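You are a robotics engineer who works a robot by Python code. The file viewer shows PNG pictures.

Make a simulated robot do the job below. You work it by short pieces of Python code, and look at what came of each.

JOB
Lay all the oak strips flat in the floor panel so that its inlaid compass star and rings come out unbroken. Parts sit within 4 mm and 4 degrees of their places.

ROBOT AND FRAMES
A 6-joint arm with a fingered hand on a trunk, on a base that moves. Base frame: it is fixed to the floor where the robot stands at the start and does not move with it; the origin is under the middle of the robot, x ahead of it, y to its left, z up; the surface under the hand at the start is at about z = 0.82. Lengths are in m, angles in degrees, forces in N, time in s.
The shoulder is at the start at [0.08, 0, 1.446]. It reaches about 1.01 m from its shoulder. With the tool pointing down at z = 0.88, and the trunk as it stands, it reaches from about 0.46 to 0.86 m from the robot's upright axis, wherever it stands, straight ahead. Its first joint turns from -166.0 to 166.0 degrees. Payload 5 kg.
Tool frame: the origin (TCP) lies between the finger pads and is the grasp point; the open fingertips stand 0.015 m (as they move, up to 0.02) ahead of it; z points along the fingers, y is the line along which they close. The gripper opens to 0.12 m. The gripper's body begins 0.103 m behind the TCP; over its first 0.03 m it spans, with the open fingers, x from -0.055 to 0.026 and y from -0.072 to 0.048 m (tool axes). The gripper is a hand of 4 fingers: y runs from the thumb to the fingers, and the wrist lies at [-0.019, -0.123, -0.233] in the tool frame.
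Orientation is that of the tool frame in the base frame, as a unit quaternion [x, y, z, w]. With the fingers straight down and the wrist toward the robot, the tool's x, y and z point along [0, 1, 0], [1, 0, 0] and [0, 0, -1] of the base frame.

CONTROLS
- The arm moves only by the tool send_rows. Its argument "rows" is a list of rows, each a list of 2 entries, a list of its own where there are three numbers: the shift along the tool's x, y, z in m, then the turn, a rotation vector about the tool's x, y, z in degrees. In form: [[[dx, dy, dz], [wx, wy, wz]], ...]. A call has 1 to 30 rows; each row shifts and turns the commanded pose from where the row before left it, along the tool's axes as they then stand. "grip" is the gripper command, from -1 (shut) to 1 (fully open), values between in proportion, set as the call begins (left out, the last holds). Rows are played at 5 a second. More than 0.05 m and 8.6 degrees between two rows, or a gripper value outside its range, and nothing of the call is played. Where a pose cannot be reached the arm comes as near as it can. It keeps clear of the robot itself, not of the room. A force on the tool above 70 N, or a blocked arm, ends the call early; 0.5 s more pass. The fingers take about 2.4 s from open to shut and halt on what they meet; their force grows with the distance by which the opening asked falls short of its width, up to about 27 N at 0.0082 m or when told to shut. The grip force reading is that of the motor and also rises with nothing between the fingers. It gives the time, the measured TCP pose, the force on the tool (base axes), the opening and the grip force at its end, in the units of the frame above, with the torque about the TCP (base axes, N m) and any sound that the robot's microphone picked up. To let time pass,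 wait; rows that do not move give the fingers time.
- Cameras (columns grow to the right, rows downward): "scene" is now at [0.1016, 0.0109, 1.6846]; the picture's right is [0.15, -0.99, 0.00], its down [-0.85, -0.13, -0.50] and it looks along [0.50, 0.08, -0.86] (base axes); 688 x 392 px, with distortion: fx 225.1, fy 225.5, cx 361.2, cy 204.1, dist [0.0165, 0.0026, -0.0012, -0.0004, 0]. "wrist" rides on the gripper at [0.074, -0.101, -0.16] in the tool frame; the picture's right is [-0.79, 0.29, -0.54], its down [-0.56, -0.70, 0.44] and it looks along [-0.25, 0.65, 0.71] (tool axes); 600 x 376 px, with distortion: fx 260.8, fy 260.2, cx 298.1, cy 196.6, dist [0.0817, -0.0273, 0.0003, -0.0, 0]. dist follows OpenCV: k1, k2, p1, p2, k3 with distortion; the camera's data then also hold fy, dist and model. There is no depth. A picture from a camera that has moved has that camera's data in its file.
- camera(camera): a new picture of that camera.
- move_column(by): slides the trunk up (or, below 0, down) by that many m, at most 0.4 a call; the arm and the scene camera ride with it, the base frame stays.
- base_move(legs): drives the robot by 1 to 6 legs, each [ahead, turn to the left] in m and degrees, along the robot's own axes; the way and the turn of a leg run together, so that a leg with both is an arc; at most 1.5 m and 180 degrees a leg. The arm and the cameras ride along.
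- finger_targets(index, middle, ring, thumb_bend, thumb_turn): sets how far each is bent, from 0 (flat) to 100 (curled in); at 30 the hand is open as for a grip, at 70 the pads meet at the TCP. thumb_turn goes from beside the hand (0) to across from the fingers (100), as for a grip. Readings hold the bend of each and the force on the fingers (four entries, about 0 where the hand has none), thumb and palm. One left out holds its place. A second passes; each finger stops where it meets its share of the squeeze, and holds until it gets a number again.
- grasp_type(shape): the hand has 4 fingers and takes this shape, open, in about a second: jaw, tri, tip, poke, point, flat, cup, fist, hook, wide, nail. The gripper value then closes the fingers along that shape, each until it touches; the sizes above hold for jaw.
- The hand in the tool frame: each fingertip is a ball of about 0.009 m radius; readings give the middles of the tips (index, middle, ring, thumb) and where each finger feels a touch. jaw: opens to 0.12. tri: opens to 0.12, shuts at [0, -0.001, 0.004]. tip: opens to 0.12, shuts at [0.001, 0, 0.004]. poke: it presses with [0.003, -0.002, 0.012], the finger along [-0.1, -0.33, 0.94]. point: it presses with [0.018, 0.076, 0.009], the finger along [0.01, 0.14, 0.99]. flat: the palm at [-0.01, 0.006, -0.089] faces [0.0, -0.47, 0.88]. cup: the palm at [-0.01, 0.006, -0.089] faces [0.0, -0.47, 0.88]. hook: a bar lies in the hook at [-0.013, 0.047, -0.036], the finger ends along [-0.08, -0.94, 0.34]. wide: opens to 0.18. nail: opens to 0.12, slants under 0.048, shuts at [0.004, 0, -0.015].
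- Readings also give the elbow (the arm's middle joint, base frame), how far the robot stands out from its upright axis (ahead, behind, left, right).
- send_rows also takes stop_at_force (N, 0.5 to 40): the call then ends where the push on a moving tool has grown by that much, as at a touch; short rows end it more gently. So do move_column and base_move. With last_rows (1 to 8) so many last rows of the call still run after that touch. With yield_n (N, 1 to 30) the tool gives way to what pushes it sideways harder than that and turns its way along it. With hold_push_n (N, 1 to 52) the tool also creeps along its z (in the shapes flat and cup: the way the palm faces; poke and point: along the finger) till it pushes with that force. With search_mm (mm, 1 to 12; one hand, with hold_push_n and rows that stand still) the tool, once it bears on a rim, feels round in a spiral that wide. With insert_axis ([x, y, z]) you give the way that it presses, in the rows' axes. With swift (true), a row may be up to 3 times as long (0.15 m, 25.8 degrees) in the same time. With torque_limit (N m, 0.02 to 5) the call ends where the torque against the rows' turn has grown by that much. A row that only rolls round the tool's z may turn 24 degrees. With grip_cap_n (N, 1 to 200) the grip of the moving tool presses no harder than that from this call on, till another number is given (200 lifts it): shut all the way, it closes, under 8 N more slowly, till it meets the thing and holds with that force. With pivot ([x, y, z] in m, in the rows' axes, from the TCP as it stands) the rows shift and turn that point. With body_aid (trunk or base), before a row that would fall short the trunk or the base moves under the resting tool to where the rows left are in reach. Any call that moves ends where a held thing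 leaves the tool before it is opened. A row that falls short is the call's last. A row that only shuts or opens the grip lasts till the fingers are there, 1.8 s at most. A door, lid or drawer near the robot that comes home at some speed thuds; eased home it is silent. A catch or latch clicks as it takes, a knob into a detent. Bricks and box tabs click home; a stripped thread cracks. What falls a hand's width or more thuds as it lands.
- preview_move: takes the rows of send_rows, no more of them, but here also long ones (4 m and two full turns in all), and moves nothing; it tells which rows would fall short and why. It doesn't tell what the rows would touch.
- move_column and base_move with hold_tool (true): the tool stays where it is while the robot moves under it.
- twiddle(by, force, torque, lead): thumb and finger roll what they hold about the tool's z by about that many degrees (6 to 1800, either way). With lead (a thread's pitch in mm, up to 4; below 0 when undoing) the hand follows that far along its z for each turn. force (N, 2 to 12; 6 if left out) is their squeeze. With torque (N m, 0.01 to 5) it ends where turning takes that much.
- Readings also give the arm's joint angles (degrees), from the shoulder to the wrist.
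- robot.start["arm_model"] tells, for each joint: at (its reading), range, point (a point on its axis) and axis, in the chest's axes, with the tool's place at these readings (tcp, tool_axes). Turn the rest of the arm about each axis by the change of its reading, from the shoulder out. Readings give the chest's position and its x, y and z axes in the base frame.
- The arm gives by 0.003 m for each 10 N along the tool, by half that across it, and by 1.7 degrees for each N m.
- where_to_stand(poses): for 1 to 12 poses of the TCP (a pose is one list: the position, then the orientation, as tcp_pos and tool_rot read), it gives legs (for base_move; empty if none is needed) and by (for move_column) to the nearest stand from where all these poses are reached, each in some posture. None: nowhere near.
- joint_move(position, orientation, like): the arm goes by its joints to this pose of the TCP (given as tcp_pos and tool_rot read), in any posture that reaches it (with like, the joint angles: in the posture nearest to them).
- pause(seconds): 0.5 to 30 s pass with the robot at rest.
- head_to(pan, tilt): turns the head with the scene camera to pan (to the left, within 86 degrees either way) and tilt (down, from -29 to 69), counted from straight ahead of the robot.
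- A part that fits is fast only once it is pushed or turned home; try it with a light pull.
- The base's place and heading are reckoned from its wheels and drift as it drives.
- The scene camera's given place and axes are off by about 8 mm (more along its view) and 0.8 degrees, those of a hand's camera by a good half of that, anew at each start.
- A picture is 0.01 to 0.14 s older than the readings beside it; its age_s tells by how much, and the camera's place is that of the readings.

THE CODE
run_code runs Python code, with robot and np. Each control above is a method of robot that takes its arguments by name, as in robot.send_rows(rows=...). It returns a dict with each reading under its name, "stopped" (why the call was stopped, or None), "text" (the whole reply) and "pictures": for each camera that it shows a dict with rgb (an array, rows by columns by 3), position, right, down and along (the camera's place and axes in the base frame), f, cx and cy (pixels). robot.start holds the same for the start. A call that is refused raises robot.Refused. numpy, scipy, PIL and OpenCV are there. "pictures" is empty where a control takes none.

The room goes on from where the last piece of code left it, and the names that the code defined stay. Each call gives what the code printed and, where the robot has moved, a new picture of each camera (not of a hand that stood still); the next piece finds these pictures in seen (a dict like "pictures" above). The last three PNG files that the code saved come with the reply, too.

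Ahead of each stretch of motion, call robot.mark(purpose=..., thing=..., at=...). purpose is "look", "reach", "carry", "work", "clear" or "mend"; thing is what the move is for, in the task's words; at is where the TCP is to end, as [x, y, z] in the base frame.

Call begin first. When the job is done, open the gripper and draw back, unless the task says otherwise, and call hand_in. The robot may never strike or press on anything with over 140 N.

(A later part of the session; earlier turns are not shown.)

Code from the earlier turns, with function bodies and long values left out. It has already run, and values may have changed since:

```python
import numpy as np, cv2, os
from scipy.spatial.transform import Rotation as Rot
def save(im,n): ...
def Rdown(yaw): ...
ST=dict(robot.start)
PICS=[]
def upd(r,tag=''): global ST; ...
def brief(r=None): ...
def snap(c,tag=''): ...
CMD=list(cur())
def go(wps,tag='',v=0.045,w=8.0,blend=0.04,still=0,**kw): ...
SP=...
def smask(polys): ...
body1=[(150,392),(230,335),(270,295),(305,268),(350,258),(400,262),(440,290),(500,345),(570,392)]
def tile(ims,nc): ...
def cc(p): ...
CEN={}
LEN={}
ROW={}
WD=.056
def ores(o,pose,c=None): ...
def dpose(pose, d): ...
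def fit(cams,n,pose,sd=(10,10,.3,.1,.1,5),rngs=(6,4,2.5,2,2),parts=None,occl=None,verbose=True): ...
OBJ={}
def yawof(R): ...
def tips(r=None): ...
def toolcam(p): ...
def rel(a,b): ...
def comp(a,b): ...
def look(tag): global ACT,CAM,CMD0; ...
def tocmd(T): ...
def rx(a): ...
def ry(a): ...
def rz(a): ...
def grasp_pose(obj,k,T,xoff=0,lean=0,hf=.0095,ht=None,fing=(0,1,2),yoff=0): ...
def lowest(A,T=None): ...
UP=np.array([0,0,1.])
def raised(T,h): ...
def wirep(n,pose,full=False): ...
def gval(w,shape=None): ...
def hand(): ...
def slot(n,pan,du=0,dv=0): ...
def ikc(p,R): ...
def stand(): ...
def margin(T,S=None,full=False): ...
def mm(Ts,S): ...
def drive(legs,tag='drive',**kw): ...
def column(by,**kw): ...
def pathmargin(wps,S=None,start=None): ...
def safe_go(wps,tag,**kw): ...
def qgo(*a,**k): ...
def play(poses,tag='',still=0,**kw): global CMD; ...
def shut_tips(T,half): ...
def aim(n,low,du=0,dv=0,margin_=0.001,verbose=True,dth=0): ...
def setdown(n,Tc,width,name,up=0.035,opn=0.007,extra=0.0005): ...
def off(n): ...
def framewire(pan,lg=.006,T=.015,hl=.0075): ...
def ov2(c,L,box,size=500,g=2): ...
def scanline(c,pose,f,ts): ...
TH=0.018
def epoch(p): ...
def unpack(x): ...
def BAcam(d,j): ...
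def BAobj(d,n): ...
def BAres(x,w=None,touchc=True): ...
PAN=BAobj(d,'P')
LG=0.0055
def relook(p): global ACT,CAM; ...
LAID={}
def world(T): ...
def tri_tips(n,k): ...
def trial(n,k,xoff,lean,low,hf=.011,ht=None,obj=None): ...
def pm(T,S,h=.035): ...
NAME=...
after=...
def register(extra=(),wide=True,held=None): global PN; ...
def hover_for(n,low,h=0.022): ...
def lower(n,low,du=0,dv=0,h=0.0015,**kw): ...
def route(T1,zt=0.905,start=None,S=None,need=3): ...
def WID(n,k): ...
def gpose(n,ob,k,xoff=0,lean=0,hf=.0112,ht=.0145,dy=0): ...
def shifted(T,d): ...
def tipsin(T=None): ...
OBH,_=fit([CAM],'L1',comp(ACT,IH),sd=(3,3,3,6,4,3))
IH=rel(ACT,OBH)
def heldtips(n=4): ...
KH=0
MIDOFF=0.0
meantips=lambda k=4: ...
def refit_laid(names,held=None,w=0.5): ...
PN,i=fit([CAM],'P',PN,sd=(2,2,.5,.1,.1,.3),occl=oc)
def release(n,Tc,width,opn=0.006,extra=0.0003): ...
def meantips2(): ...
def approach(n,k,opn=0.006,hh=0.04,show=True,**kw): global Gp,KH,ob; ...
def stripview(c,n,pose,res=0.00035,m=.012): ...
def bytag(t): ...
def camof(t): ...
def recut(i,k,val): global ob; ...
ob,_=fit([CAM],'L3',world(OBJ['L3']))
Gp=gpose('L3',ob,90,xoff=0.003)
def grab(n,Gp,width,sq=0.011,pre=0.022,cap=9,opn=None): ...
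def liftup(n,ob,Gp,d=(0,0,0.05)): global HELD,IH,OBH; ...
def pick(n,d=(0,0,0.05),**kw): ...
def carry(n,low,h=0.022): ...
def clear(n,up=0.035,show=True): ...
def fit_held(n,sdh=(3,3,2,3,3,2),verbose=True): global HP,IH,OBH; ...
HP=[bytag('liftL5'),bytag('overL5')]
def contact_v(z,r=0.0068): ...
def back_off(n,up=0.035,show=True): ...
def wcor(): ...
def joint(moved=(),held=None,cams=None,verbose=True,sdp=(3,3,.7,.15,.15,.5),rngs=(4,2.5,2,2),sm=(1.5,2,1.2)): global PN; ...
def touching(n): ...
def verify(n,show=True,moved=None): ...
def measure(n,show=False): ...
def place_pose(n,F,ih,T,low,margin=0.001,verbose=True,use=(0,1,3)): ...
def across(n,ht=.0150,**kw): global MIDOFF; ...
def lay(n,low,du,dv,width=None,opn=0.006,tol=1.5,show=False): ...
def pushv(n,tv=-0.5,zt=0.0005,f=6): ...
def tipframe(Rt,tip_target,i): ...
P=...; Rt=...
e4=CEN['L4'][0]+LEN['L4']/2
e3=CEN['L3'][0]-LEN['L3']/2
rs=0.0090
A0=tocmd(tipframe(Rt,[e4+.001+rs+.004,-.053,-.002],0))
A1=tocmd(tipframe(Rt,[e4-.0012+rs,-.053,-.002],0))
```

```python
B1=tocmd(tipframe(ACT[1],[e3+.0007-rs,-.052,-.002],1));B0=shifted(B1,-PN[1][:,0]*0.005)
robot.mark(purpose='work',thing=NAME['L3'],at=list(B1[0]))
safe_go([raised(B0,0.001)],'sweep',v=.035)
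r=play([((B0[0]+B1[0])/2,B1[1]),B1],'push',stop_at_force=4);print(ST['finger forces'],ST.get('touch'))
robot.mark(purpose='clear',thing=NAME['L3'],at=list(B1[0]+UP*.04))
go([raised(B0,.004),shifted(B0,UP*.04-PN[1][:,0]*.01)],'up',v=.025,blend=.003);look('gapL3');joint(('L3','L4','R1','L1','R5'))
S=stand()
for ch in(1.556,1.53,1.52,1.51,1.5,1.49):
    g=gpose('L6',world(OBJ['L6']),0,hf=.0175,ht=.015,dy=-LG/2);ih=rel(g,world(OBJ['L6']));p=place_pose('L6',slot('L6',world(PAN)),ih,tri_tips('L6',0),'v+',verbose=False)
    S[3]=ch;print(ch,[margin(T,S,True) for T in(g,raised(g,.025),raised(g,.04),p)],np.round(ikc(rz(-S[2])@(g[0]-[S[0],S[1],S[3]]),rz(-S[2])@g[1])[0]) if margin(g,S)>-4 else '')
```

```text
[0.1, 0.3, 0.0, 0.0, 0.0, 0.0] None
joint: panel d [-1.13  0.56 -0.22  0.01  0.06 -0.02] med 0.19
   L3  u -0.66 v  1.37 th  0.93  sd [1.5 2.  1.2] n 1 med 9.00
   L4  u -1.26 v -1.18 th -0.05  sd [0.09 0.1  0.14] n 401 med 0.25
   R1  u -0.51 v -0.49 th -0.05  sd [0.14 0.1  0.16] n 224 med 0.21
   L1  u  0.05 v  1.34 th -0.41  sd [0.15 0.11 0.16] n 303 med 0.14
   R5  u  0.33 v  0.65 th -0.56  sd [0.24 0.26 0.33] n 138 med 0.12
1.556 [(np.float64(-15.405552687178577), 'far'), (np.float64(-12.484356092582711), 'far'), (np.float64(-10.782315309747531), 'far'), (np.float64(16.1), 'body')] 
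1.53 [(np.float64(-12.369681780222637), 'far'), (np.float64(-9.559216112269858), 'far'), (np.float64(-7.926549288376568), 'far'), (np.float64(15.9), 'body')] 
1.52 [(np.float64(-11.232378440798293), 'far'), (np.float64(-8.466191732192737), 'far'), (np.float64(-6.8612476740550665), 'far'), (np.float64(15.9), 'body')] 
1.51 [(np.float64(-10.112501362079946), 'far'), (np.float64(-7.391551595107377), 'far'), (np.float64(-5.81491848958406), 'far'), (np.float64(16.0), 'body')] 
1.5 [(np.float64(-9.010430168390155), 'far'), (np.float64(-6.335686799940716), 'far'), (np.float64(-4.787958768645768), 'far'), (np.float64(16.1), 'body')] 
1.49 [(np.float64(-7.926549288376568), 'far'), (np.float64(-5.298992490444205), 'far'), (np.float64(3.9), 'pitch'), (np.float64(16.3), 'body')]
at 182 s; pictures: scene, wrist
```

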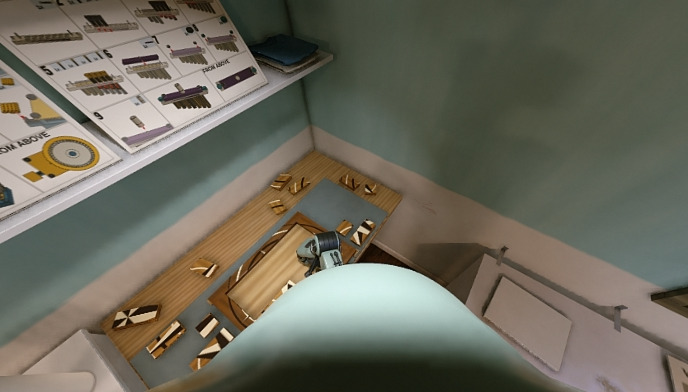

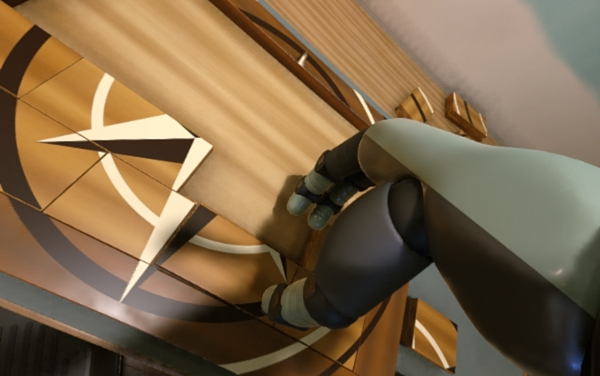

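```python
def task(n,k,low,**kw):
    o=world(OBJ[n])
    if k==0: kw=dict(dict(hf=.0175,ht=.015,dy=-LG/2),**kw)
    g=gpose(n,o,k,**kw);T=tri_tips(n,k);half=(WD if k==0 else WID(n,k))/2+.008;T[:2,1]=half;T[3,1]=-half
    return g,place_pose(n,slot(n,world(PAN)),rel(g,o),T,low,verbose=False)
TK={n:task(n,0,'v+') for n in('L6','L8','L7','L2')};TK['C']=task('C',-90,'flat',ht=.013)
print({n:(round(yawof(g[1])),round(yawof(p[1]))) for n,(g,p) in TK.items()})
S0_=stand()
for h in(-20,0,20):
  for s in(0,.04,.08):
    S=after([[0,h-S0_[2]],[s,0]]);out=[]
    for ch in(1.556,1.53,1.50,1.47,1.44,1.40):
        S[3]=ch;out.append('%.3f:'%ch+' '.join('%d/%d'%(pm(g,S),pm(p,S,.03)) for n,(g,p) in TK.items()))
    print(h,s,S[:2].round(3),' | '.join(out))
```

```text
{'L6': (-173, 7), 'L8': (6, 7), 'L7': (7, 7), 'L2': (7, 7), 'C': (55, -83)}
-20 0 [-0.062  0.19 ] 1.556:-10/15 34/14 23/27 10/36 -30/22 | 1.530:-7/15 35/14 23/27 9/36 -27/19 | 1.500:-3/16 34/14 23/27 9/31 -24/15 | 1.470:-9/16 32/15 23/25 9/26 -21/11 | 1.440:-15/17 26/16 18/19 9/21 -18/7 | 1.400:-21/10 19/9 11/11 10/14 -15/2
-20 0.04 [-0.025  0.176] 1.556:-6/8 31/7 19/19 14/29 -25/16 | 1.530:-1/8 30/7 19/19 14/29 -22/16 | 1.500:-7/8 30/8 19/20 14/29 -19/13 | 1.470:-12/9 30/8 19/20 14/24 -16/9 | 1.440:-17/10 24/10 18/18 14/19 -13/5 | 1.400:-23/9 17/9 10/10 11/12 -10/0
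-20 0.08 [0.013 0.162] 1.556:2/0 27/2 16/12 18/21 -21/11 | 1.530:-3/0 27/2 16/12 19/21 -18/11 | 1.500:-9/0 26/2 16/12 19/21 -14/11 | 1.470:-14/1 26/3 16/13 19/22 -11/7 | 1.440:-18/2 23/4 16/14 17/18 -8/3 | 1.400:-24/5 15/6 9/9 11/10 7/-3
0 0 [-0.062  0.19 ] 1.556:-7/17 41/12 23/27 -2/34 -28/22 | 1.530:0/17 42/12 23/27 -3/34 -25/21 | 1.500:-7/17 36/13 23/27 -3/31 -21/17 | 1.470:-13/18 31/13 23/25 -3/26 -18/13 | 1.440:-18/17 24/15 18/19 -3/21 -16/9 | 1.400:-24/10 17/9 10/12 -2/15 -12/4
0 0.04 [-0.022  0.19 ] 1.556:0/11 36/4 17/21 2/28 -21/14 | 1.530:-6/11 35/4 17/21 2/28 -18/14 | 1.500:-11/12 34/4 17/21 2/28 -15/14 | 1.470:-16/12 28/5 17/22 2/24 -12/13 | 1.440:-21/13 22/7 17/18 1/19 -9/9 | 1.400:-27/9 14/9 9/10 2/13 -5/3
0 0.08 [0.018 0.19 ] 1.556:-4/7 30/-4 11/15 9/23 -16/6 | 1.530:-9/7 30/-4 11/15 9/23 -12/6 | 1.500:-14/7 30/-4 11/16 9/24 -9/6 | 1.470:-18/8 26/-3 11/16 9/21 -6/6 | 1.440:-23/9 20/-2 11/17 9/17 18/7 | 1.400:-29/9 12/1 9/10 6/11 31/3
20 0 [-0.062  0.19 ] 1.556:-6/18 44/13 23/25 -15/29 -27/22 | 1.530:-3/18 42/13 23/25 -16/29 -24/22 | 1.500:-9/18 36/14 23/25 -16/29 -21/20 | 1.470:-14/18 30/14 23/26 -16/27 -18/16 | 1.440:-19/18 24/16 18/20 -16/22 -15/12 | 1.400:-25/10 16/9 10/13 -15/16 -11/7
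20 0.04 [-0.025  0.203] 1.556:-3/15 37/7 15/22 -16/25 -20/15 | 1.530:-8/15 37/7 15/22 -17/25 -17/15 | 1.500:-14/15 33/7 15/22 -18/25 -14/15 | 1.470:-19/16 27/8 15/22 -18/24 -11/15 | 1.440:-23/16 21/9 15/19 -18/20 -8/13 | 1.400:-29/10 13/9 9/11 -18/14 11/7
20 0.08 [0.013 0.217] 1.556:-7/14 29/1 7/19 -12/22 -14/8 | 1.530:-12/14 29/1 7/19 -13/22 -11/8 | 1.500:-17/14 29/1 7/19 -13/22 -7/8 | 1.470:-22/14 25/2 7/19 -14/22 12/8 | 1.440:-26/14 19/3 7/17 -14/17 25/9 | 1.400:-32/8 11/5 9/11 -14/11 33/8
at 182 s; pictures: none, as the robot has not moved
```

```python
def wide_tips(n):
    half=LEN[n]/2+.0074;dz=-(half-.0712)*0.5
    return np.array([[.0082,half,.0025+dz],[-.0137,half,.0037+dz],[-.0357,half,-.0002+dz],[.0003,-half,.0011+dz]])
def gpose(n,ob,k,xoff=0,lean=0,hf=.0112,ht=.0145,dy=0,wide=False):
    if wide: return grasp_pose(ob,k,wide_tips(n),xoff=xoff,lean=lean,hf=hf,ht=ht,fing=(0,1,2),yoff=dy)[0]
    T=tri_tips(n,k);half=WID(n,k)/2+.008;T[:2,1]=half;T[3,1]=-half
    return grasp_pose(ob,k,T,xoff=xoff,lean=lean,hf=hf,ht=ht,fing=(0,1),yoff=dy+({0:LG/2,180:-LG/2}.get(k,0) if ROW[n]<4 else 0))[0]
kw=dict(xoff=-0.012,lean=3.5,hf=.0135,ht=.0145,wide=True)
g=gpose('L6',world(OBJ['L6']),-90,**kw);ih=rel(g,world(OBJ['L6']));USE=(0,1,2,3);RBS=np.array([.0100,.0102,.0100,.0108]);MIDOFF=0
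p=place_pose('L6',slot('L6',world(PAN)),ih,wide_tips('L6'),None,use=USE)
print(yawof(g[1]),yawof(p[1]),margin(g,None,True),margin(p,None,True),margin(raised(p,.04),None,True))
robot.mark(purpose='reach',thing=NAME['L6'],at=list(g[0]))
upd(robot.grasp_type(shape='wide'),'shape')
approach('L6',-90,opn=0.007,hh=0.045,**kw)
print((lowest(Gp)-PN[0])@PN[1])
```

```text
tilt 0.0, edge 15.7 mm up tips [[74.3, 19.8, -2.0], [74.3, -2.0, -4.5], [74.2, -24.2, -2.0], [-74.2, 12.0, -3.5]]
97.27564185942971 -82.79797420584515 (np.float64(25.6), 'body') (np.float64(16.2), 'body') (np.float64(15.8), 'body')
t 185.9 tcp [0.4026, 0.4234, 0.8924] yaw 97.5 z [-0.061  0.012 -0.998] F [-0.5, 0.1, 0.1] w 0.14 gf 0.3 base [-0.0644, 0.19, -48.6] stop None
L6 d [-1.16  1.45  0.01  0.    0.    0.19] sd [0.14 0.13 0.24 0.1  0.09 0.18] pts 302/317 med 0.11
margin (np.float64(25.5), 'body') tips vs strip [[78.3, 19.2, 1.0], [79.7, -2.0, -1.4], [-80.1, 11.9, -0.7]]
[[-0.4217 -0.0009 -0.0081]
 [-0.4233  0.0203 -0.0106]
 [-0.4235  0.0428 -0.0066]
 [-0.2634  0.0072 -0.0097]]
at 186 s; pictures: scene, wrist, a.png
```

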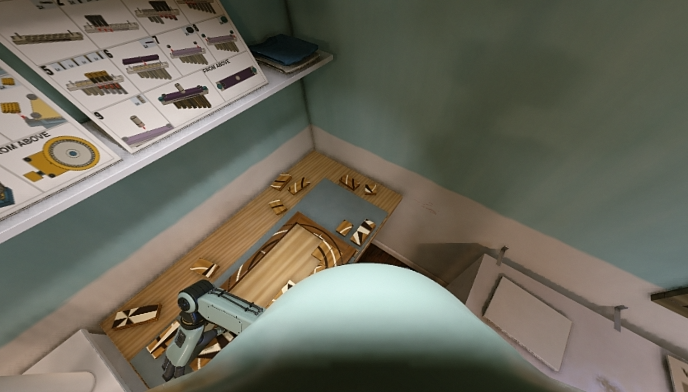

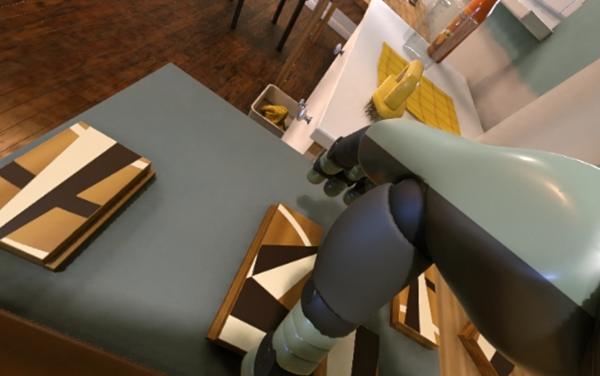

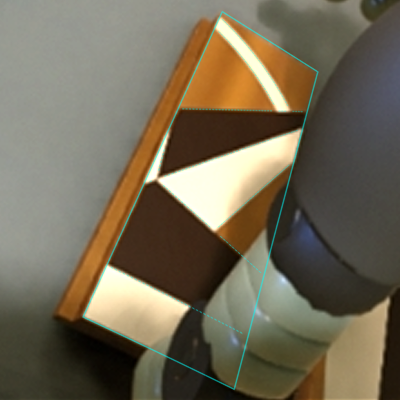

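```python
if pick('L6',sq=0.009,cap=12,pre=0.03): carry('L6',None,0.016)
```

```text
> close mean force: [0.39, -0.33, 0.61]
  closed w 0.1322 [5.4, 2.9, 3.6, 0.0, 11.7, 0.0] [[0.0083, 0.0664, -0.0027], [-0.014, 0.0658, 0.0015], [-0.0359, 0.066, -0.0039], [0.0009, -0.0667, -0.0044]]
  lifted w 0.1321 [5.5, 2.8, 2.9, 0.0, 11.2, 0.0] [[0.0078, 0.068, -0.002], [-0.0136, 0.0658, 0.0018], [-0.0351, 0.0657, -0.001], [0.0005, -0.0671, -0.0034]]
L6 in hand d [-0.62  0.23  0.5 ] [-0.34  0.13 -0.33] sd [0.28 0.2  0.48 0.86 0.32 0.28] n 160 med 0.14 last 0.14
  moved in the grip [-0.6  0.2  0.5] [-0.3  0.1 -0.3] tips [[74.2, 19.8, -2.1], [74.2, -3.1, -4.1], [73.5, -23.7, -3.4], [-74.2, 11.8, -4.8]]
tilt 0.0, edge 16.6 mm up tips [[74.2, 19.8, -2.1], [74.2, -3.1, -4.1], [73.5, -23.7, -3.4], [-74.2, 11.8, -4.8]]
t 195.4 tcp [0.3998, 0.025, 0.8847] yaw -82.3 z [ 0.068 -0.003 -0.998] F [-0.1, -0.8, -1.0] w 0.1316 gf 11.8 base [-0.0644, 0.19, -48.6] stop None
  w 0.1316 [5.0, 3.5, 3.9, 0.1, 12.4, 0.1]
L6 in hand d [ 0.31 -0.13 -0.29] [-0.09  0.14 -0.15] sd [0.25 0.16 0.42 0.57 0.25 0.18] n 334 med 0.13 last 0.09
joint: panel d [ 0.09  1.51  0.02 -0.07 -0.06  0.02] med 0.18
strip vs slot [-0.84 -0.14 29.94] [ 0.09  0.52 -0.08]
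at 195 s; pictures: scene, wrist
```

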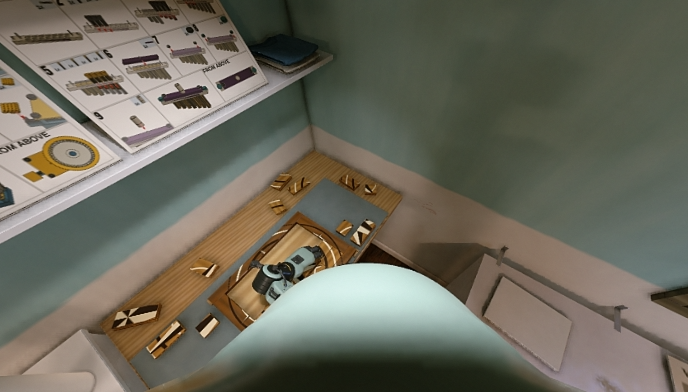

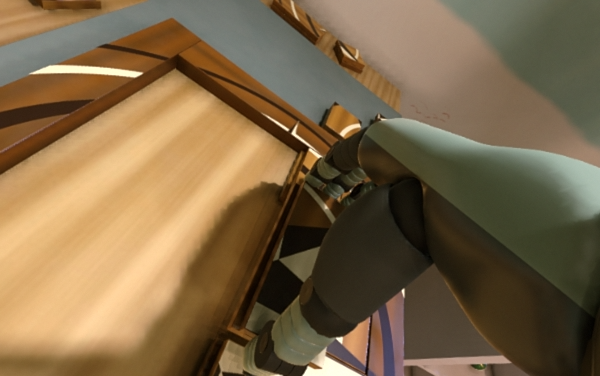

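```python
LAID['L3']=dpose(LAID['L3'],[1.0,0,0,0,0,0]);joint(('L3',),held='L6')
L=np.vstack([wirep('L6',OBH,True)[:24],wirep('L3',comp(PN,LAID['L3']),True)[:24],wirep('L4',comp(PN,LAID['L4']),True)[:24],framewire(PN,LG,TH,TH/2)])
save(tile(ov2(CAM,L,(300,185,45),size=420,g=2.5)+ov2(CAM,L,(240,335,45),size=420,g=2.5),4),'a.png')
```

```text
joint: panel d [ 0.02  0.    0.01 -0.07 -0.06 -0.  ] med 0.18
   L3  u -0.30 v  1.59 th  1.19  sd [0.61 0.67 1.02] n 55 med 0.14
at 195 s; pictures: a.png
```

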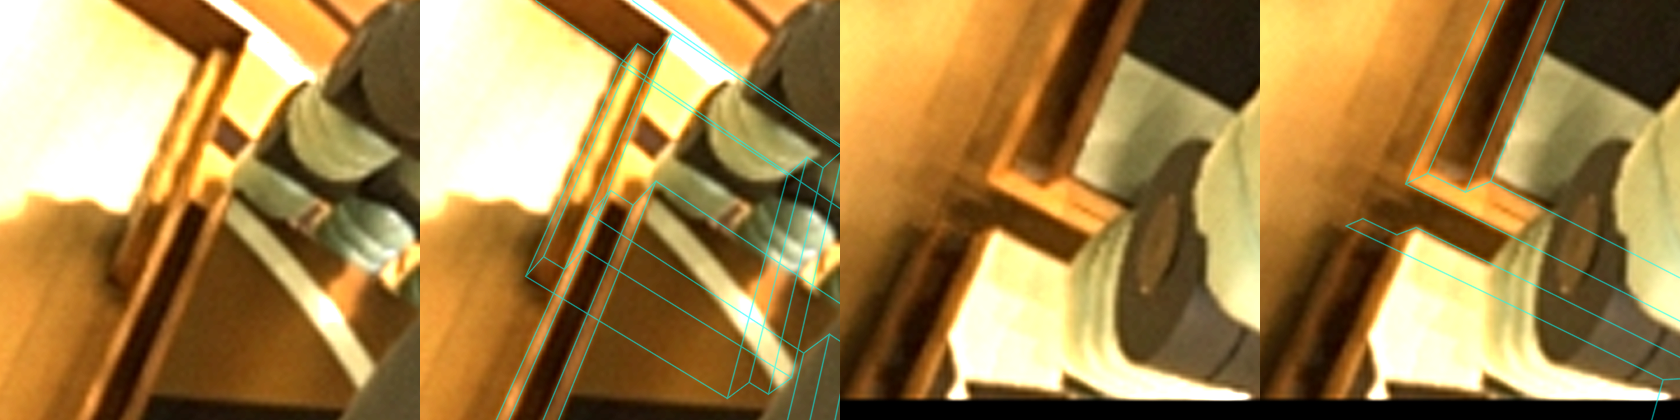

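```python
Tc=lower('L6',None,-1.0,1.4,h=0.001);err=(Tc[0]-CMD[0])@PN[1]*1e3;print(err)
if np.abs(err[:2]).max()<1.5 and err[2]>-2.5:
    release('L6',Tc,LEN['L6'],0.006,extra=0.001);verify('L6',moved=['L6','L3'])
```

```text
tilt 0.0, edge 16.4 mm up tips [[74.0, 19.9, -1.3], [74.4, -2.4, -3.8], [73.2, -23.4, -2.7], [-74.2, 11.6, -4.6]]
  to go (u,v,w) [ -0.14   1.54 -13.55] [-0.09 -0.52  0.08]
t 197.1 tcp [0.4015, 0.0248, 0.8736] yaw -82.4 z [ 0.069 -0.013 -0.998] F [0.3, -0.3, -1.2] w 0.1316 gf 11.8 base [-0.0644, 0.1899, -48.6] stop None
L6 in hand d [ 0.05 -0.09 -0.26] [ 0.05 -0.07  0.04] sd [0.24 0.14 0.4  0.51 0.23 0.15] n 497 med 0.20 last 0.23
joint: panel d [ 0.56 -0.79 -0.09 -0.07 -0.04 -0.07] med 0.16
strip vs slot [-1.59  1.52 17.99] [ 0.08 -0.13  0.  ]
tilt 0.0, edge 15.8 mm up tips [[74.2, 19.6, -0.6], [74.4, -1.6, -4.1], [73.2, -23.2, -2.3], [-74.1, 11.1, -4.0]]
  to go (u,v,w) [ 0.59 -0.12 -2.18] [-0.08  0.13 -0.  ]
[ 0.5927 -0.125  -2.1944]
  > set stopped in row 2: the force on the tool changed by as much as was asked; the commanded pose now lies on the row's line, as far along as the tool got
  > open mean force: [-0.07, 0.04, 0.31]
  w 0.1399 [0.0, 0.0, 0.0, 0.0, 0.1, 0.0] None
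joint: panel d [ 0.29 -0.7  -0.23 -0.09 -0.01  0.11] med 0.17
   L6  u -0.21 v  1.34 th  0.49  sd [0.18 0.2  0.21] n 207 med 0.13
   L3  u -0.04 v  1.63 th  0.67  sd [0.53 0.5  0.75] n 87 med 0.26
   flatness: w -0.3(1.3) roll 0.1(0.8) pitch -0.1(0.6) med 0.12 n 205/254
at 199 s; pictures: scene, wrist, a.png
```

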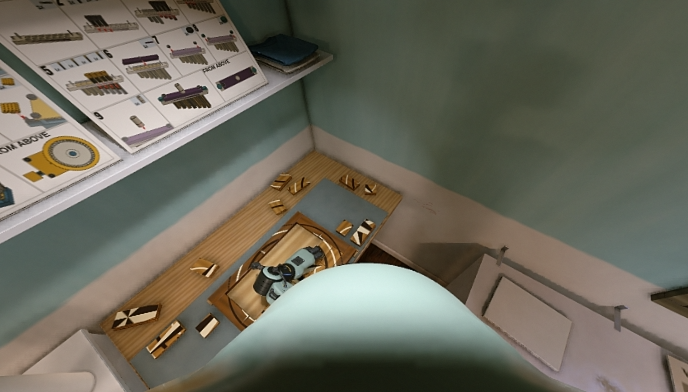

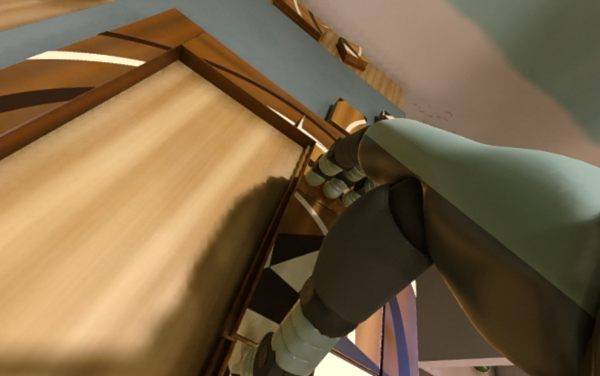

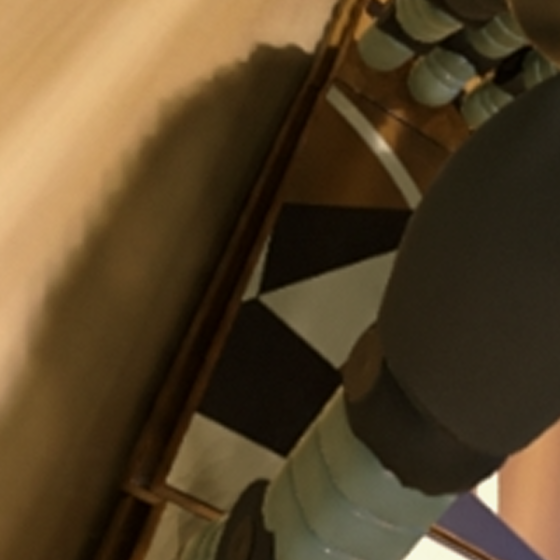

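```python
robot.mark(purpose='clear',thing=NAME['L6'],at=list(CMD[0]+UP*.035))
go([raised(CMD,.035)],'up',v=.025);look('laidL6');verify('L6',moved=['L6','L3'],show=False)
kwC=dict(xoff=-0.012,lean=3.5,hf=.0112,ht=.0122,wide=True)
g=gpose('C',world(OBJ['C']),-90,**kwC);TK={'C':(g,place_pose('C',slot('C',world(PAN)),rel(g,world(OBJ['C'])),wide_tips('C'),'flat',use=USE))}
RBS0=RBS.copy();RBS=np.array([.0100,.0100,.0100,.0127]);TK.update({n:task(n,0,'v+') for n in('L8','L7','L2')});RBS=RBS0
S0_=stand();res=[]
for h in range(-30,31,5):
  for s in np.arange(0.02,.15,.01):
    for ch in(1.46,1.44,1.42,1.40,1.38):
        S=after([[0,h-S0_[2]],[s,0]]);S[3]=ch;m=[(pm(g,S),pm(p,S,.03)) for n,(g,p) in TK.items()];res.append((np.min(m),h,round(s,2),ch,m))
res.sort(key=lambda r:-r[0])
for r in res[:6]: print(r)
```

```text
joint: panel d [-0.52  0.73  0.25 -0.05 -0.05 -0.03] med 0.15
   L6  u -0.09 v  1.31 th  0.43  sd [0.18 0.2  0.19] n 297 med 0.14
   L3  u  0.13 v  1.43 th  0.62  sd [0.29 0.54 0.53] n 180 med 0.19
   flatness: w 0.1(1.1) roll 0.2(0.8) pitch 0.2(0.6) med 0.13 n 275/306
tilt 0.0, edge 0.2 mm up tips [[76.8, 19.8, -4.3], [76.8, -2.0, -6.8], [76.7, -24.2, -4.3], [-76.7, 12.0, -5.8]]
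(np.int64(6), -5, np.float64(0.06), 1.4, [(14, 6), (14, 6), (9, 10), (7, 12)])
(np.int64(5), 0, np.float64(0.06), 1.4, [(19, 7), (13, 5), (9, 10), (5, 12)])
(np.int64(4), -10, np.float64(0.07), 1.4, [(16, 4), (14, 5), (9, 9), (8, 11)])
(np.int64(4), -5, np.float64(0.07), 1.4, [(21, 5), (13, 4), (9, 10), (7, 11)])
(np.int64(4), 0, np.float64(0.06), 1.42, [(8, 10), (17, 4), (13, 14), (5, 15)])
(np.int64(3), -15, np.float64(0.07), 1.4, [(6, 3), (15, 6), (9, 9), (10, 11)])
at 200 s; pictures: scene, wrist
```

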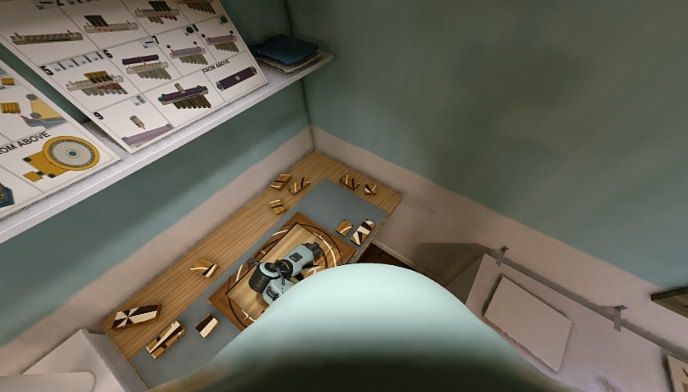

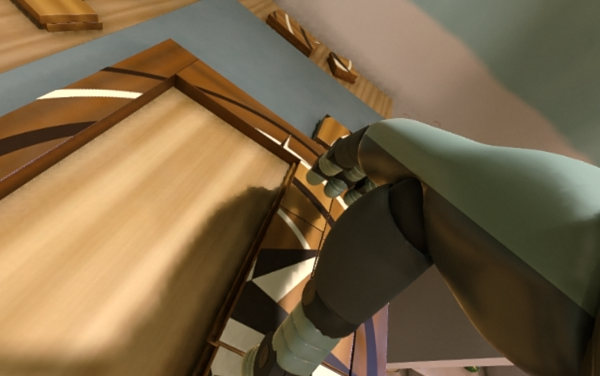

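```python
g=TK['C'][0];robot.mark(purpose='reach',thing=NAME['C'],at=list(g[0]))
safe_go([(CMD[0]+[.02,-.005,.06],Rdown(-55)),([0.47,0.0,1.07],Rdown(-10))],'rise',grip=gval(LEN['C']+0.009))
drive([[0.0,43.5],[0.062,0]])
if not ST['stopped']:
    column(1.40-ST['chest position'][2]);brief();look('standC');Sx=snap('scene','standC')
    c=cc(Sx);m=smask([body1]);Sx['mask']=m;c['mask']=m
    parts={'P':(np.zeros(3),np.eye(3))};parts.update(LAID);rest=[n for n in SP if n not in LAID];parts.update({m:rel(PAN,OBJ[m]) for m in rest})
    p0,_=fit([c],'scene',world(PAN),sd=(15,15,.5,.1,.1,2),rngs=(7,5,3,2),parts=parts)
    PN=p0;register(extra=rest,wide=True)
    print({n:(pm(task(n,0,'v+')[0],stand()),pm(task(n,0,'v+')[1],stand())) for n in('L8','L7','L2')},margin(gpose('C',world(OBJ['C']),-90,**kwC),None,True))
```

```text
base [-0.0032, 0.1827, -6.3] stand [-0.004   0.1836 -6.1656  1.5565] None
stand [-0.0013  0.184  -6.1656  1.4002] None
t 209.2 tcp [0.5215, 0.4031, 0.9129] yaw 32.5 z [-0.003  0.004 -1.   ] F [0.4, -0.4, -0.3] w 0.1473 gf 0.0 base [-0.0033, 0.1827, -6.3] stop None
scene d [13.79 -5.97 -0.28 -0.02  0.04 -1.52] sd [0.43 0.45 0.45 0.09 0.08 0.06] pts 5532/7186 med 0.16
panel d [-0.37 -1.51 -0.24 -0.05 -0.05 -0.06] sd [0.27 0.32 0.39 0.06 0.05 0.06] pts 931/1097 med 0.14
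panel d [-0.08  0.01 -0.04  0.   -0.   -0.01] sd [0.31 0.36 0.5  0.07 0.07 0.06] pts 943/1098 med 0.14
panel now at [0.4324 0.0663 0.8578] 5.71
{'L8': (14, 3), 'L7': (9, 10), 'L2': (7, 11)} (np.float64(18.3), 'elb')
at 209 s; pictures: scene, wrist
```

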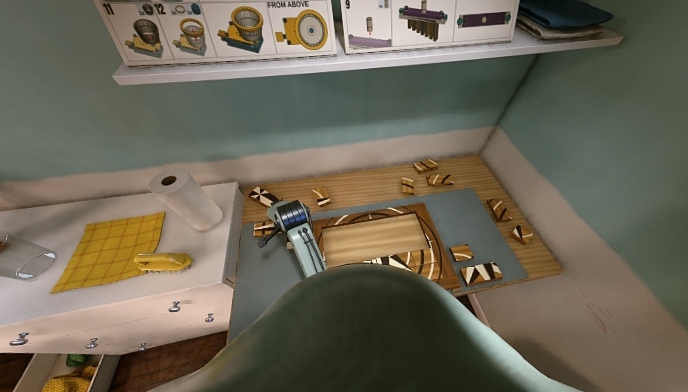

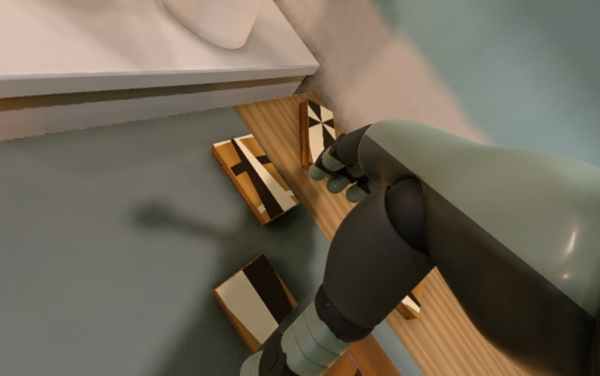

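```python
RBS=np.array([.0100,.0102,.0100,.0108]);MIDOFF=0;USE=(0,1,2,3)
approach('C',-90,opn=0.008,hh=0.04,**kwC)
print(np.round((lowest(Gp)-PN[0])@PN[1],3))
```

```text
t 211.2 tcp [0.7359, 0.5413, 0.872] yaw 53.1 z [-0.043  0.048 -0.998] F [-0.3, -0.4, -0.4] w 0.1484 gf 0.1 base [-0.0033, 0.1827, -6.3] stop None
C d [-1.02 -1.35 -0.03 -0.   -0.   -0.07] sd [0.2  0.12 0.27 0.1  0.1  0.12] pts 277/295 med 0.11
margin (np.float64(18.9), 'elb') tips vs strip [[82.3, 19.9, 0.6], [81.8, -3.3, -2.0], [-84.1, 11.6, -2.1]]
[[-0.507  0.4   -0.019]
 [-0.491  0.417 -0.022]
 [-0.478  0.434 -0.019]
 [-0.379  0.293 -0.022]]
at 211 s; pictures: scene, wrist, a.png
```

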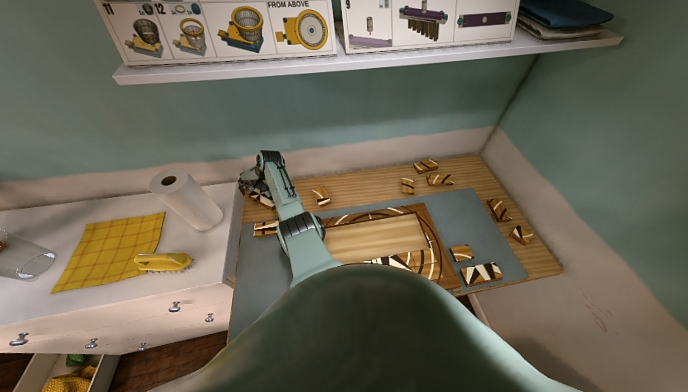

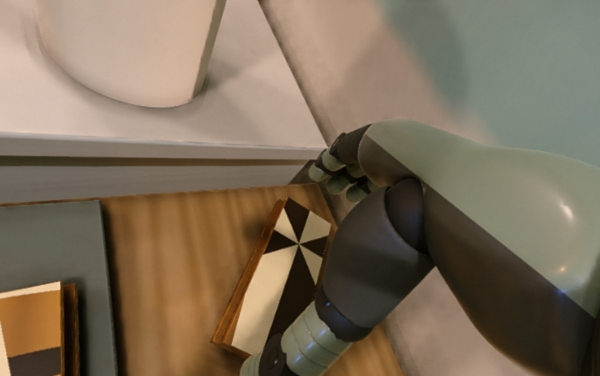

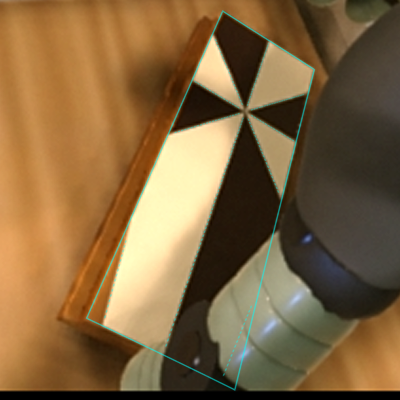

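```python
kwC.update(hf=.0130,ht=.0120);Gp=gpose('C',ob,-90,**kwC)
if pick('C',d=(-0.03,-0.02,0.055),sq=0.009,cap=12):
    hv,Tp=hover_for('C','u-',0.02);print(margin(hv,None,True),margin(Tp,None,True),margin(raised(hv,.008),None,True))
    carry('C','u-',0.02)
```

```text
> close mean force: [-0.03, -0.21, 0.72]
  closed w 0.1357 [7.6, 2.8, 4.0, 0.0, 14.6, 0.0] [[0.0072, 0.0695, -0.005], [-0.0149, 0.0691, 0.0001], [-0.036, 0.0693, -0.0042], [0.0015, -0.0711, -0.0084]]
  lifted w 0.1355 [8.2, 3.4, 4.4, 0.1, 16.4, 0.0] [[0.0081, 0.0694, -0.0042], [-0.0144, 0.0692, 0.0003], [-0.0363, 0.069, -0.0048], [0.001, -0.0703, -0.0067]]
C in hand d [-0.93  1.71  0.11] [-0.11 -0.1  -0.85] sd [0.27 0.16 0.36 0.69 0.59 0.29] n 181 med 0.13 last 0.13
  moved in the grip [-0.9  1.7  0.1] [-0.1 -0.1 -0.9] tips [[77.1, 18.4, -2.7], [77.1, -3.4, -5.3], [76.2, -24.2, -2.4], [-76.9, 10.0, -5.6]]
tilt 6.5, edge 0.2 mm up tips [[77.1, 18.4, -2.7], [77.1, -3.4, -5.3], [76.2, -24.2, -2.4], [-76.9, 10.0, -5.6]]
(np.float64(7.2), 'pitch') (np.float64(9.3), 'table') (np.float64(6.3), 'pitch')
tilt 6.5, edge 0.2 mm up tips [[77.1, 18.4, -2.7], [77.1, -3.4, -5.3], [76.2, -24.2, -2.4], [-76.9, 10.0, -5.6]]
t 220.1 tcp [0.4385, 0.0931, 0.8819] yaw -83.6 z [ 0.073 -0.13  -0.989] F [0.6, -0.2, -1.7] w 0.1358 gf 11.8 base [-0.0033, 0.1827, -6.3] stop None
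  w 0.1358 [7.3, 2.6, 6.3, 0.1, 16.4, 0.1]
C in hand d [-0.15 -0.14 -0.59] [ 0.78  1.58 -0.62] sd [0.27 0.16 0.34 0.56 0.56 0.28] n 327 med 0.30 last 0.31
joint: panel d [ 0.52  1.38  0.12  0.02 -0.1  -0.02] med 0.21
strip vs slot [-1.83 -2.48 28.03] [ 0.6  -4.62 -0.61]
at 220 s; pictures: scene, wrist
```

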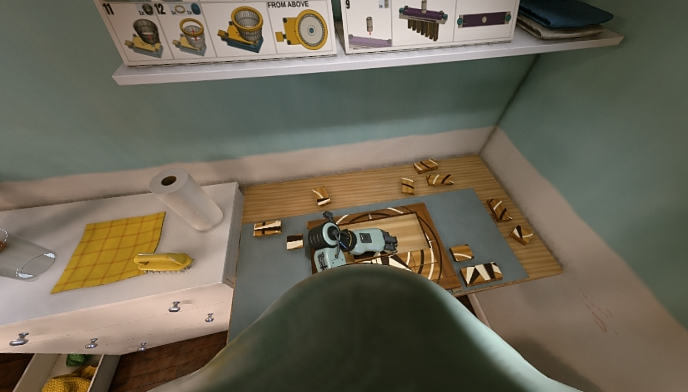

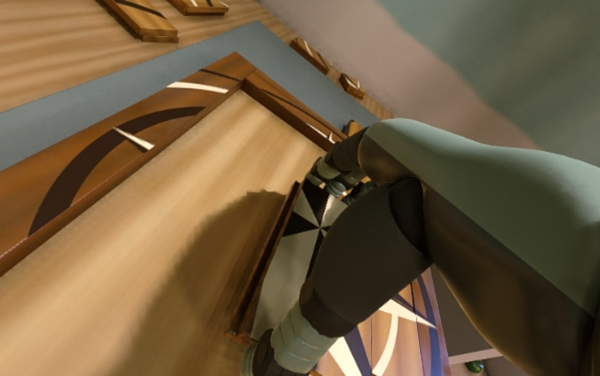

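```python
_fh=fit_held
def fit_held(n,sdh=(3,3,2,3,3,2),verbose=True):
    global IH,OBH,HP
    p=PICS[-1] if PICS[-1]['cam']=='wrist' else PICS[-2]
    HP=[q for q in HP if q['held']==n];p['held']=n
    if not any(q is p for q in HP): HP.append(p)
    axk=0 if KH%180 else 1;P0=IH
    def run(ps,P):
        T=np.mean([q['st']['fingertips'] for q in ps],0);mid=(T[3]+T[[i for i in USE if i<3]].mean(0))/2;cams=[toolcam(q) for q in ps]
        for it in range(2):
            e=((mid-P[0])@P[1])[axk]-MIDOFF
            d=P[0]-cams[0]['position'];d/=np.linalg.norm(d);P=(P[0]+d*e/(d@P[1][:,axk]),P[1])
            sd=np.array(sdh,float);sd[axk]=0.3
            P,info=fit(cams,n,P,sd=sd,verbose=False,rngs=(5,3,2) if it==0 else (2.5,2))
        last=[o for o in info['O'] if o['c'] is cams[-1]];return P,info,(np.median(np.abs(ores(last[0],P))) if last else 9)
    P,info,ml=run(HP,IH)
    if len(HP)>1:
        P1,info1,ml1=run(HP[-1:],IH)
        if ml>ml1*1.35+0.02: P,info,ml=P1,info1,ml1;HP=HP[-1:];print('  (shifted in the grip)',end=' ')
    IH=P;OBH=comp(ACT,P);e=rel(P0,P)
    if verbose: print(n,'in hand d',np.round(e[0]*1e3,2),np.round(np.degrees(Rot.from_matrix(e[1]).as_rotvec()),2),'sd',np.round(info['sd'],2),'n',info['n'],'last %.2f'%ml)
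measure('C',show=True);print(tipsin(),tipsin(np.array(ST['touch'])))
```

```text
(shifted in the grip) C in hand d [-0.32 -0.18 -0.5 ] [-0.61 -1.    0.6 ] sd [0.27 0.16 0.36 0.66 0.62 0.31] n 178 last 0.12
joint: panel d [ 0.01  0.01  0.12  0.02 -0.1  -0.  ] med 0.21
strip vs slot [-2.12 -2.66 27.51] [-0.04 -5.62 -0.04]
[[ 77.1  19.3  -2.4]
 [ 76.4  -2.6  -2.2]
 [ 75.7 -24.7  -3.1]
 [-76.4  10.   -4.8]] [[ 70.2  19.3   2.3]
 [ 70.1  -2.1  -3. ]
 [ 69.  -25.3  -0.4]
 [-69.7   9.6   0.3]]
at 220 s; pictures: a.png
```

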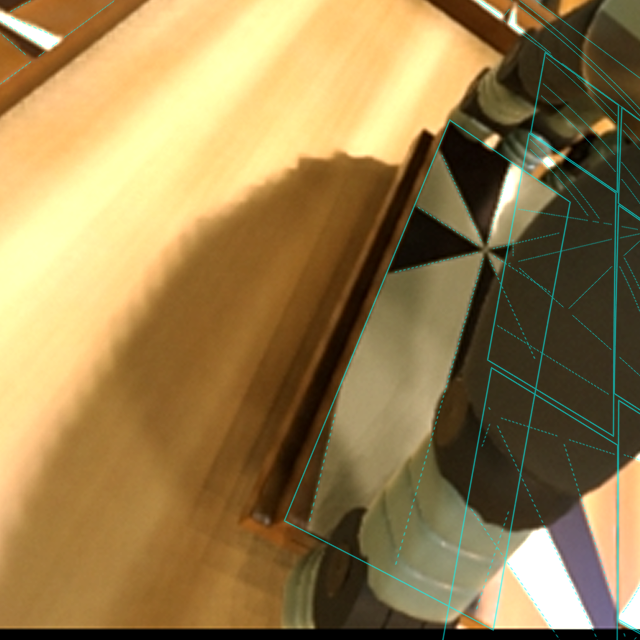

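```python
if lay('C','u-',0.4,1.2): clear('C')
```

```text
tilt 5.6, edge 0.2 mm up tips [[77.4, 18.9, -1.4], [77.2, -3.0, -3.0], [76.4, -24.1, -1.4], [-76.4, 10.2, -5.2]]
  to go (u,v,w) [  0.43   3.86 -20.63] [0.03 0.02 0.04]
t 222.0 tcp [0.4426, 0.0945, 0.8616] yaw -83.6 z [ 0.078 -0.133 -0.988] F [1.0, -1.3, -1.1] w 0.1358 gf 12.0 base [-0.0033, 0.1827, -6.3] stop None
C in hand d [-0. -0.  0.] [-0.13 -0.17  0.1 ] sd [0.26 0.14 0.31 0.51 0.47 0.23] n 363 last 0.13
joint: panel d [-0.66 -0.9   0.12 -0.06 -0.09 -0.  ] med 0.23
strip vs slot [-2.01  2.38  8.07] [ 0.17 -6.05  0.08]
tilt 5.7, edge 0.2 mm up tips [[77.1, 19.2, -2.6], [76.4, -2.7, -2.5], [75.7, -24.8, -3.4], [-76.4, 10.1, -4.6]]
  to go (u,v,w) [ 0.28 -1.18 -1.07] [-0.17  0.35 -0.08]
  > open mean force: [0.05, -0.12, -0.01]
  w 0.1442 [0.0, 0.1, 0.0, 0.1, 0.0, 0.0] None
joint: panel d [ 0.48  0.45  0.89 -0.04 -0.11  0.05] med 0.22
   C   u  0.00 v  0.86 th  0.05  sd [0.18 0.13 0.14] n 225 med 0.14
   flatness: w -0.9(0.9) roll -0.2(0.8) pitch -0.3(0.5) med 0.13 n 223/278
joint: panel d [-0.06  0.32 -0.44 -0.05 -0.06  0.04] med 0.17
   R6  u  0.00 v -0.89 th  0.15  sd [1.5 2.  1.2] n 1 med 9.00
   R1  u -0.76 v -0.44 th -0.13  sd [0.32 0.33 0.31] n 132 med 0.15
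   L1  u -0.31 v  1.30 th -0.48  sd [0.62 0.99 1.05] n 41 med 0.11
   L4  u -1.44 v -1.17 th -0.12  sd [0.5  0.55 0.87] n 52 med 0.11
   L6  u -0.12 v  1.67 th  0.46  sd [0.82 0.85 1.03] n 40 med 0.06
   C   u -0.07 v  0.90 th -0.05  sd [0.18 0.23 0.12] n 299 med 0.12
   flatness: w -0.8(0.9) roll -0.4(0.6) pitch -0.3(0.5) med 0.10 n 297/306
at 225 s; pictures: scene, wrist, a.png
```

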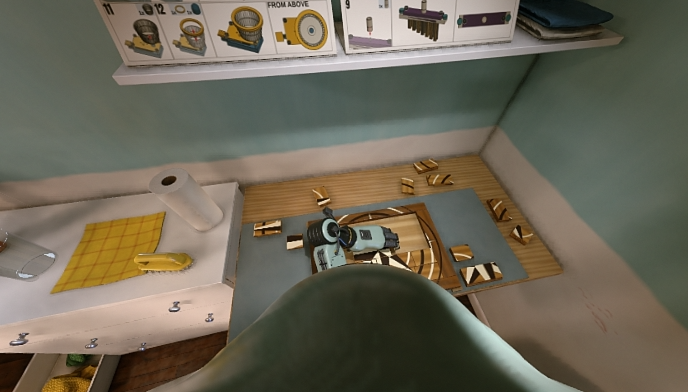

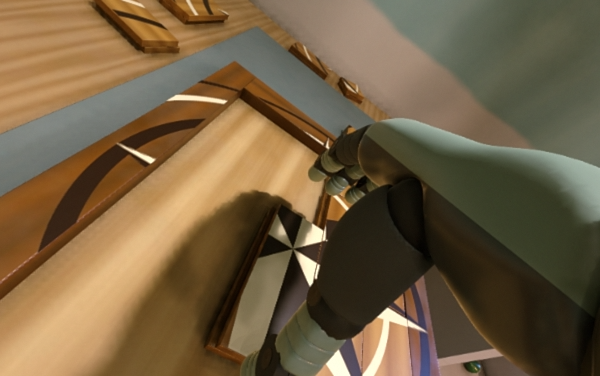

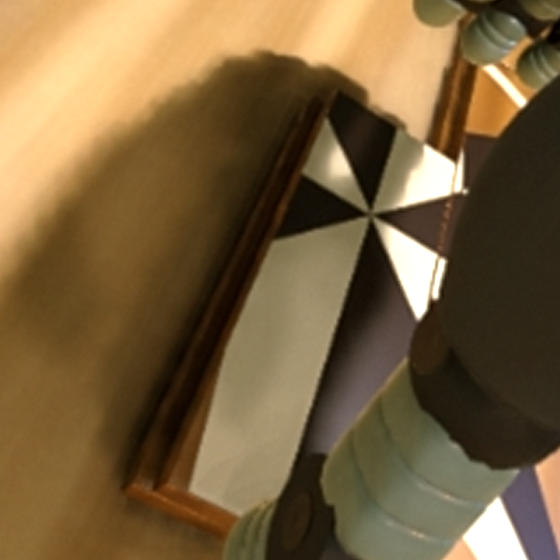

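```python
def to_tri(n):
    global USE,RBS
    robot.mark(purpose='reach',thing=NAME[n],at=list(world(OBJ[n])[0]))
    upd(robot.grasp_type(shape='tri'),'shape');USE=(0,1,3);RBS=np.array([.0100,.0100,.0100,.0127])
to_tri('L8');across('L8')
if pick('L8',sq=0.012): carry('L8','v+',0.024)
```

```text
t 229.1 tcp [0.5769, 0.4929, 0.8922] yaw 4.7 z [ 0.044  0.    -0.999] F [-0.2, 1.3, -0.2] w 0.0609 gf 0.1 base [-0.0033, 0.1827, -6.3] stop None
L8 d [0.32 0.57 0.01 0.   0.   0.06] sd [0.11 0.19 0.28 0.1  0.1  0.17] pts 262/285 med 0.06
margin (np.float64(13.6), 'table') tips vs strip [[-11.6, 38.7, -0.1], [12.2, 38.9, -0.9], [-0.3, -40.6, -2.8]]
  > close mean force: [-0.07, -0.05, 0.36]
  closed w 0.0519 [4.0, 4.4, 0.0, 0.1, 7.4, 0.1] [[0.0103, 0.0274, 0.0058], [-0.0117, 0.029, 0.0064], None, [0.0007, -0.0291, 0.0041]]
  lifted w 0.0522 [3.8, 4.4, 0.0, 0.0, 7.5, 0.1] [[0.011, 0.0281, 0.0044], [-0.0106, 0.0295, 0.0053], None, [0.0001, -0.0295, 0.0038]]
L8 in hand d [-0.76  0.07  0.11] [-0.77  1.16  0.14] sd [0.15 0.26 0.38 0.52 0.5  0.29] n 227 last 0.08
  moved in the grip [-0.8  0.1  0.1] [-0.8  1.2  0.1] tips [[-10.7, 34.8, 0.4], [12.0, 34.9, 0.8], [1.1, -37.1, -2.5]]
tilt 13.5, edge 0.2 mm up tips [[-10.7, 34.8, 0.4], [12.0, 34.9, 0.8], [1.1, -37.1, -2.5]]
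t 235.8 tcp [0.4246, 0.2118, 0.8929] yaw 5.7 z [-0.169 -0.035 -0.985] F [0.1, -0.4, -1.2] w 0.0502 gf 4.1 base [-0.0033, 0.1827, -6.3] stop None
  w 0.0502 [2.7, 3.4, 0.0, 0.0, 5.4, 0.0]
  (shifted in the grip) L8 in hand d [-0.   -0.35 -0.73] [ 0.33 -1.16 -0.1 ] sd [0.14 0.26 0.38 0.54 0.49 0.28] n 213 last 0.08
joint: panel d [-0.27 -0.36  0.2  -0.05 -0.09  0.04] med 0.16
strip vs slot [ 1.55  4.61 32.04] [-12.94  -0.92   0.02]
at 236 s; pictures: scene, wrist
```

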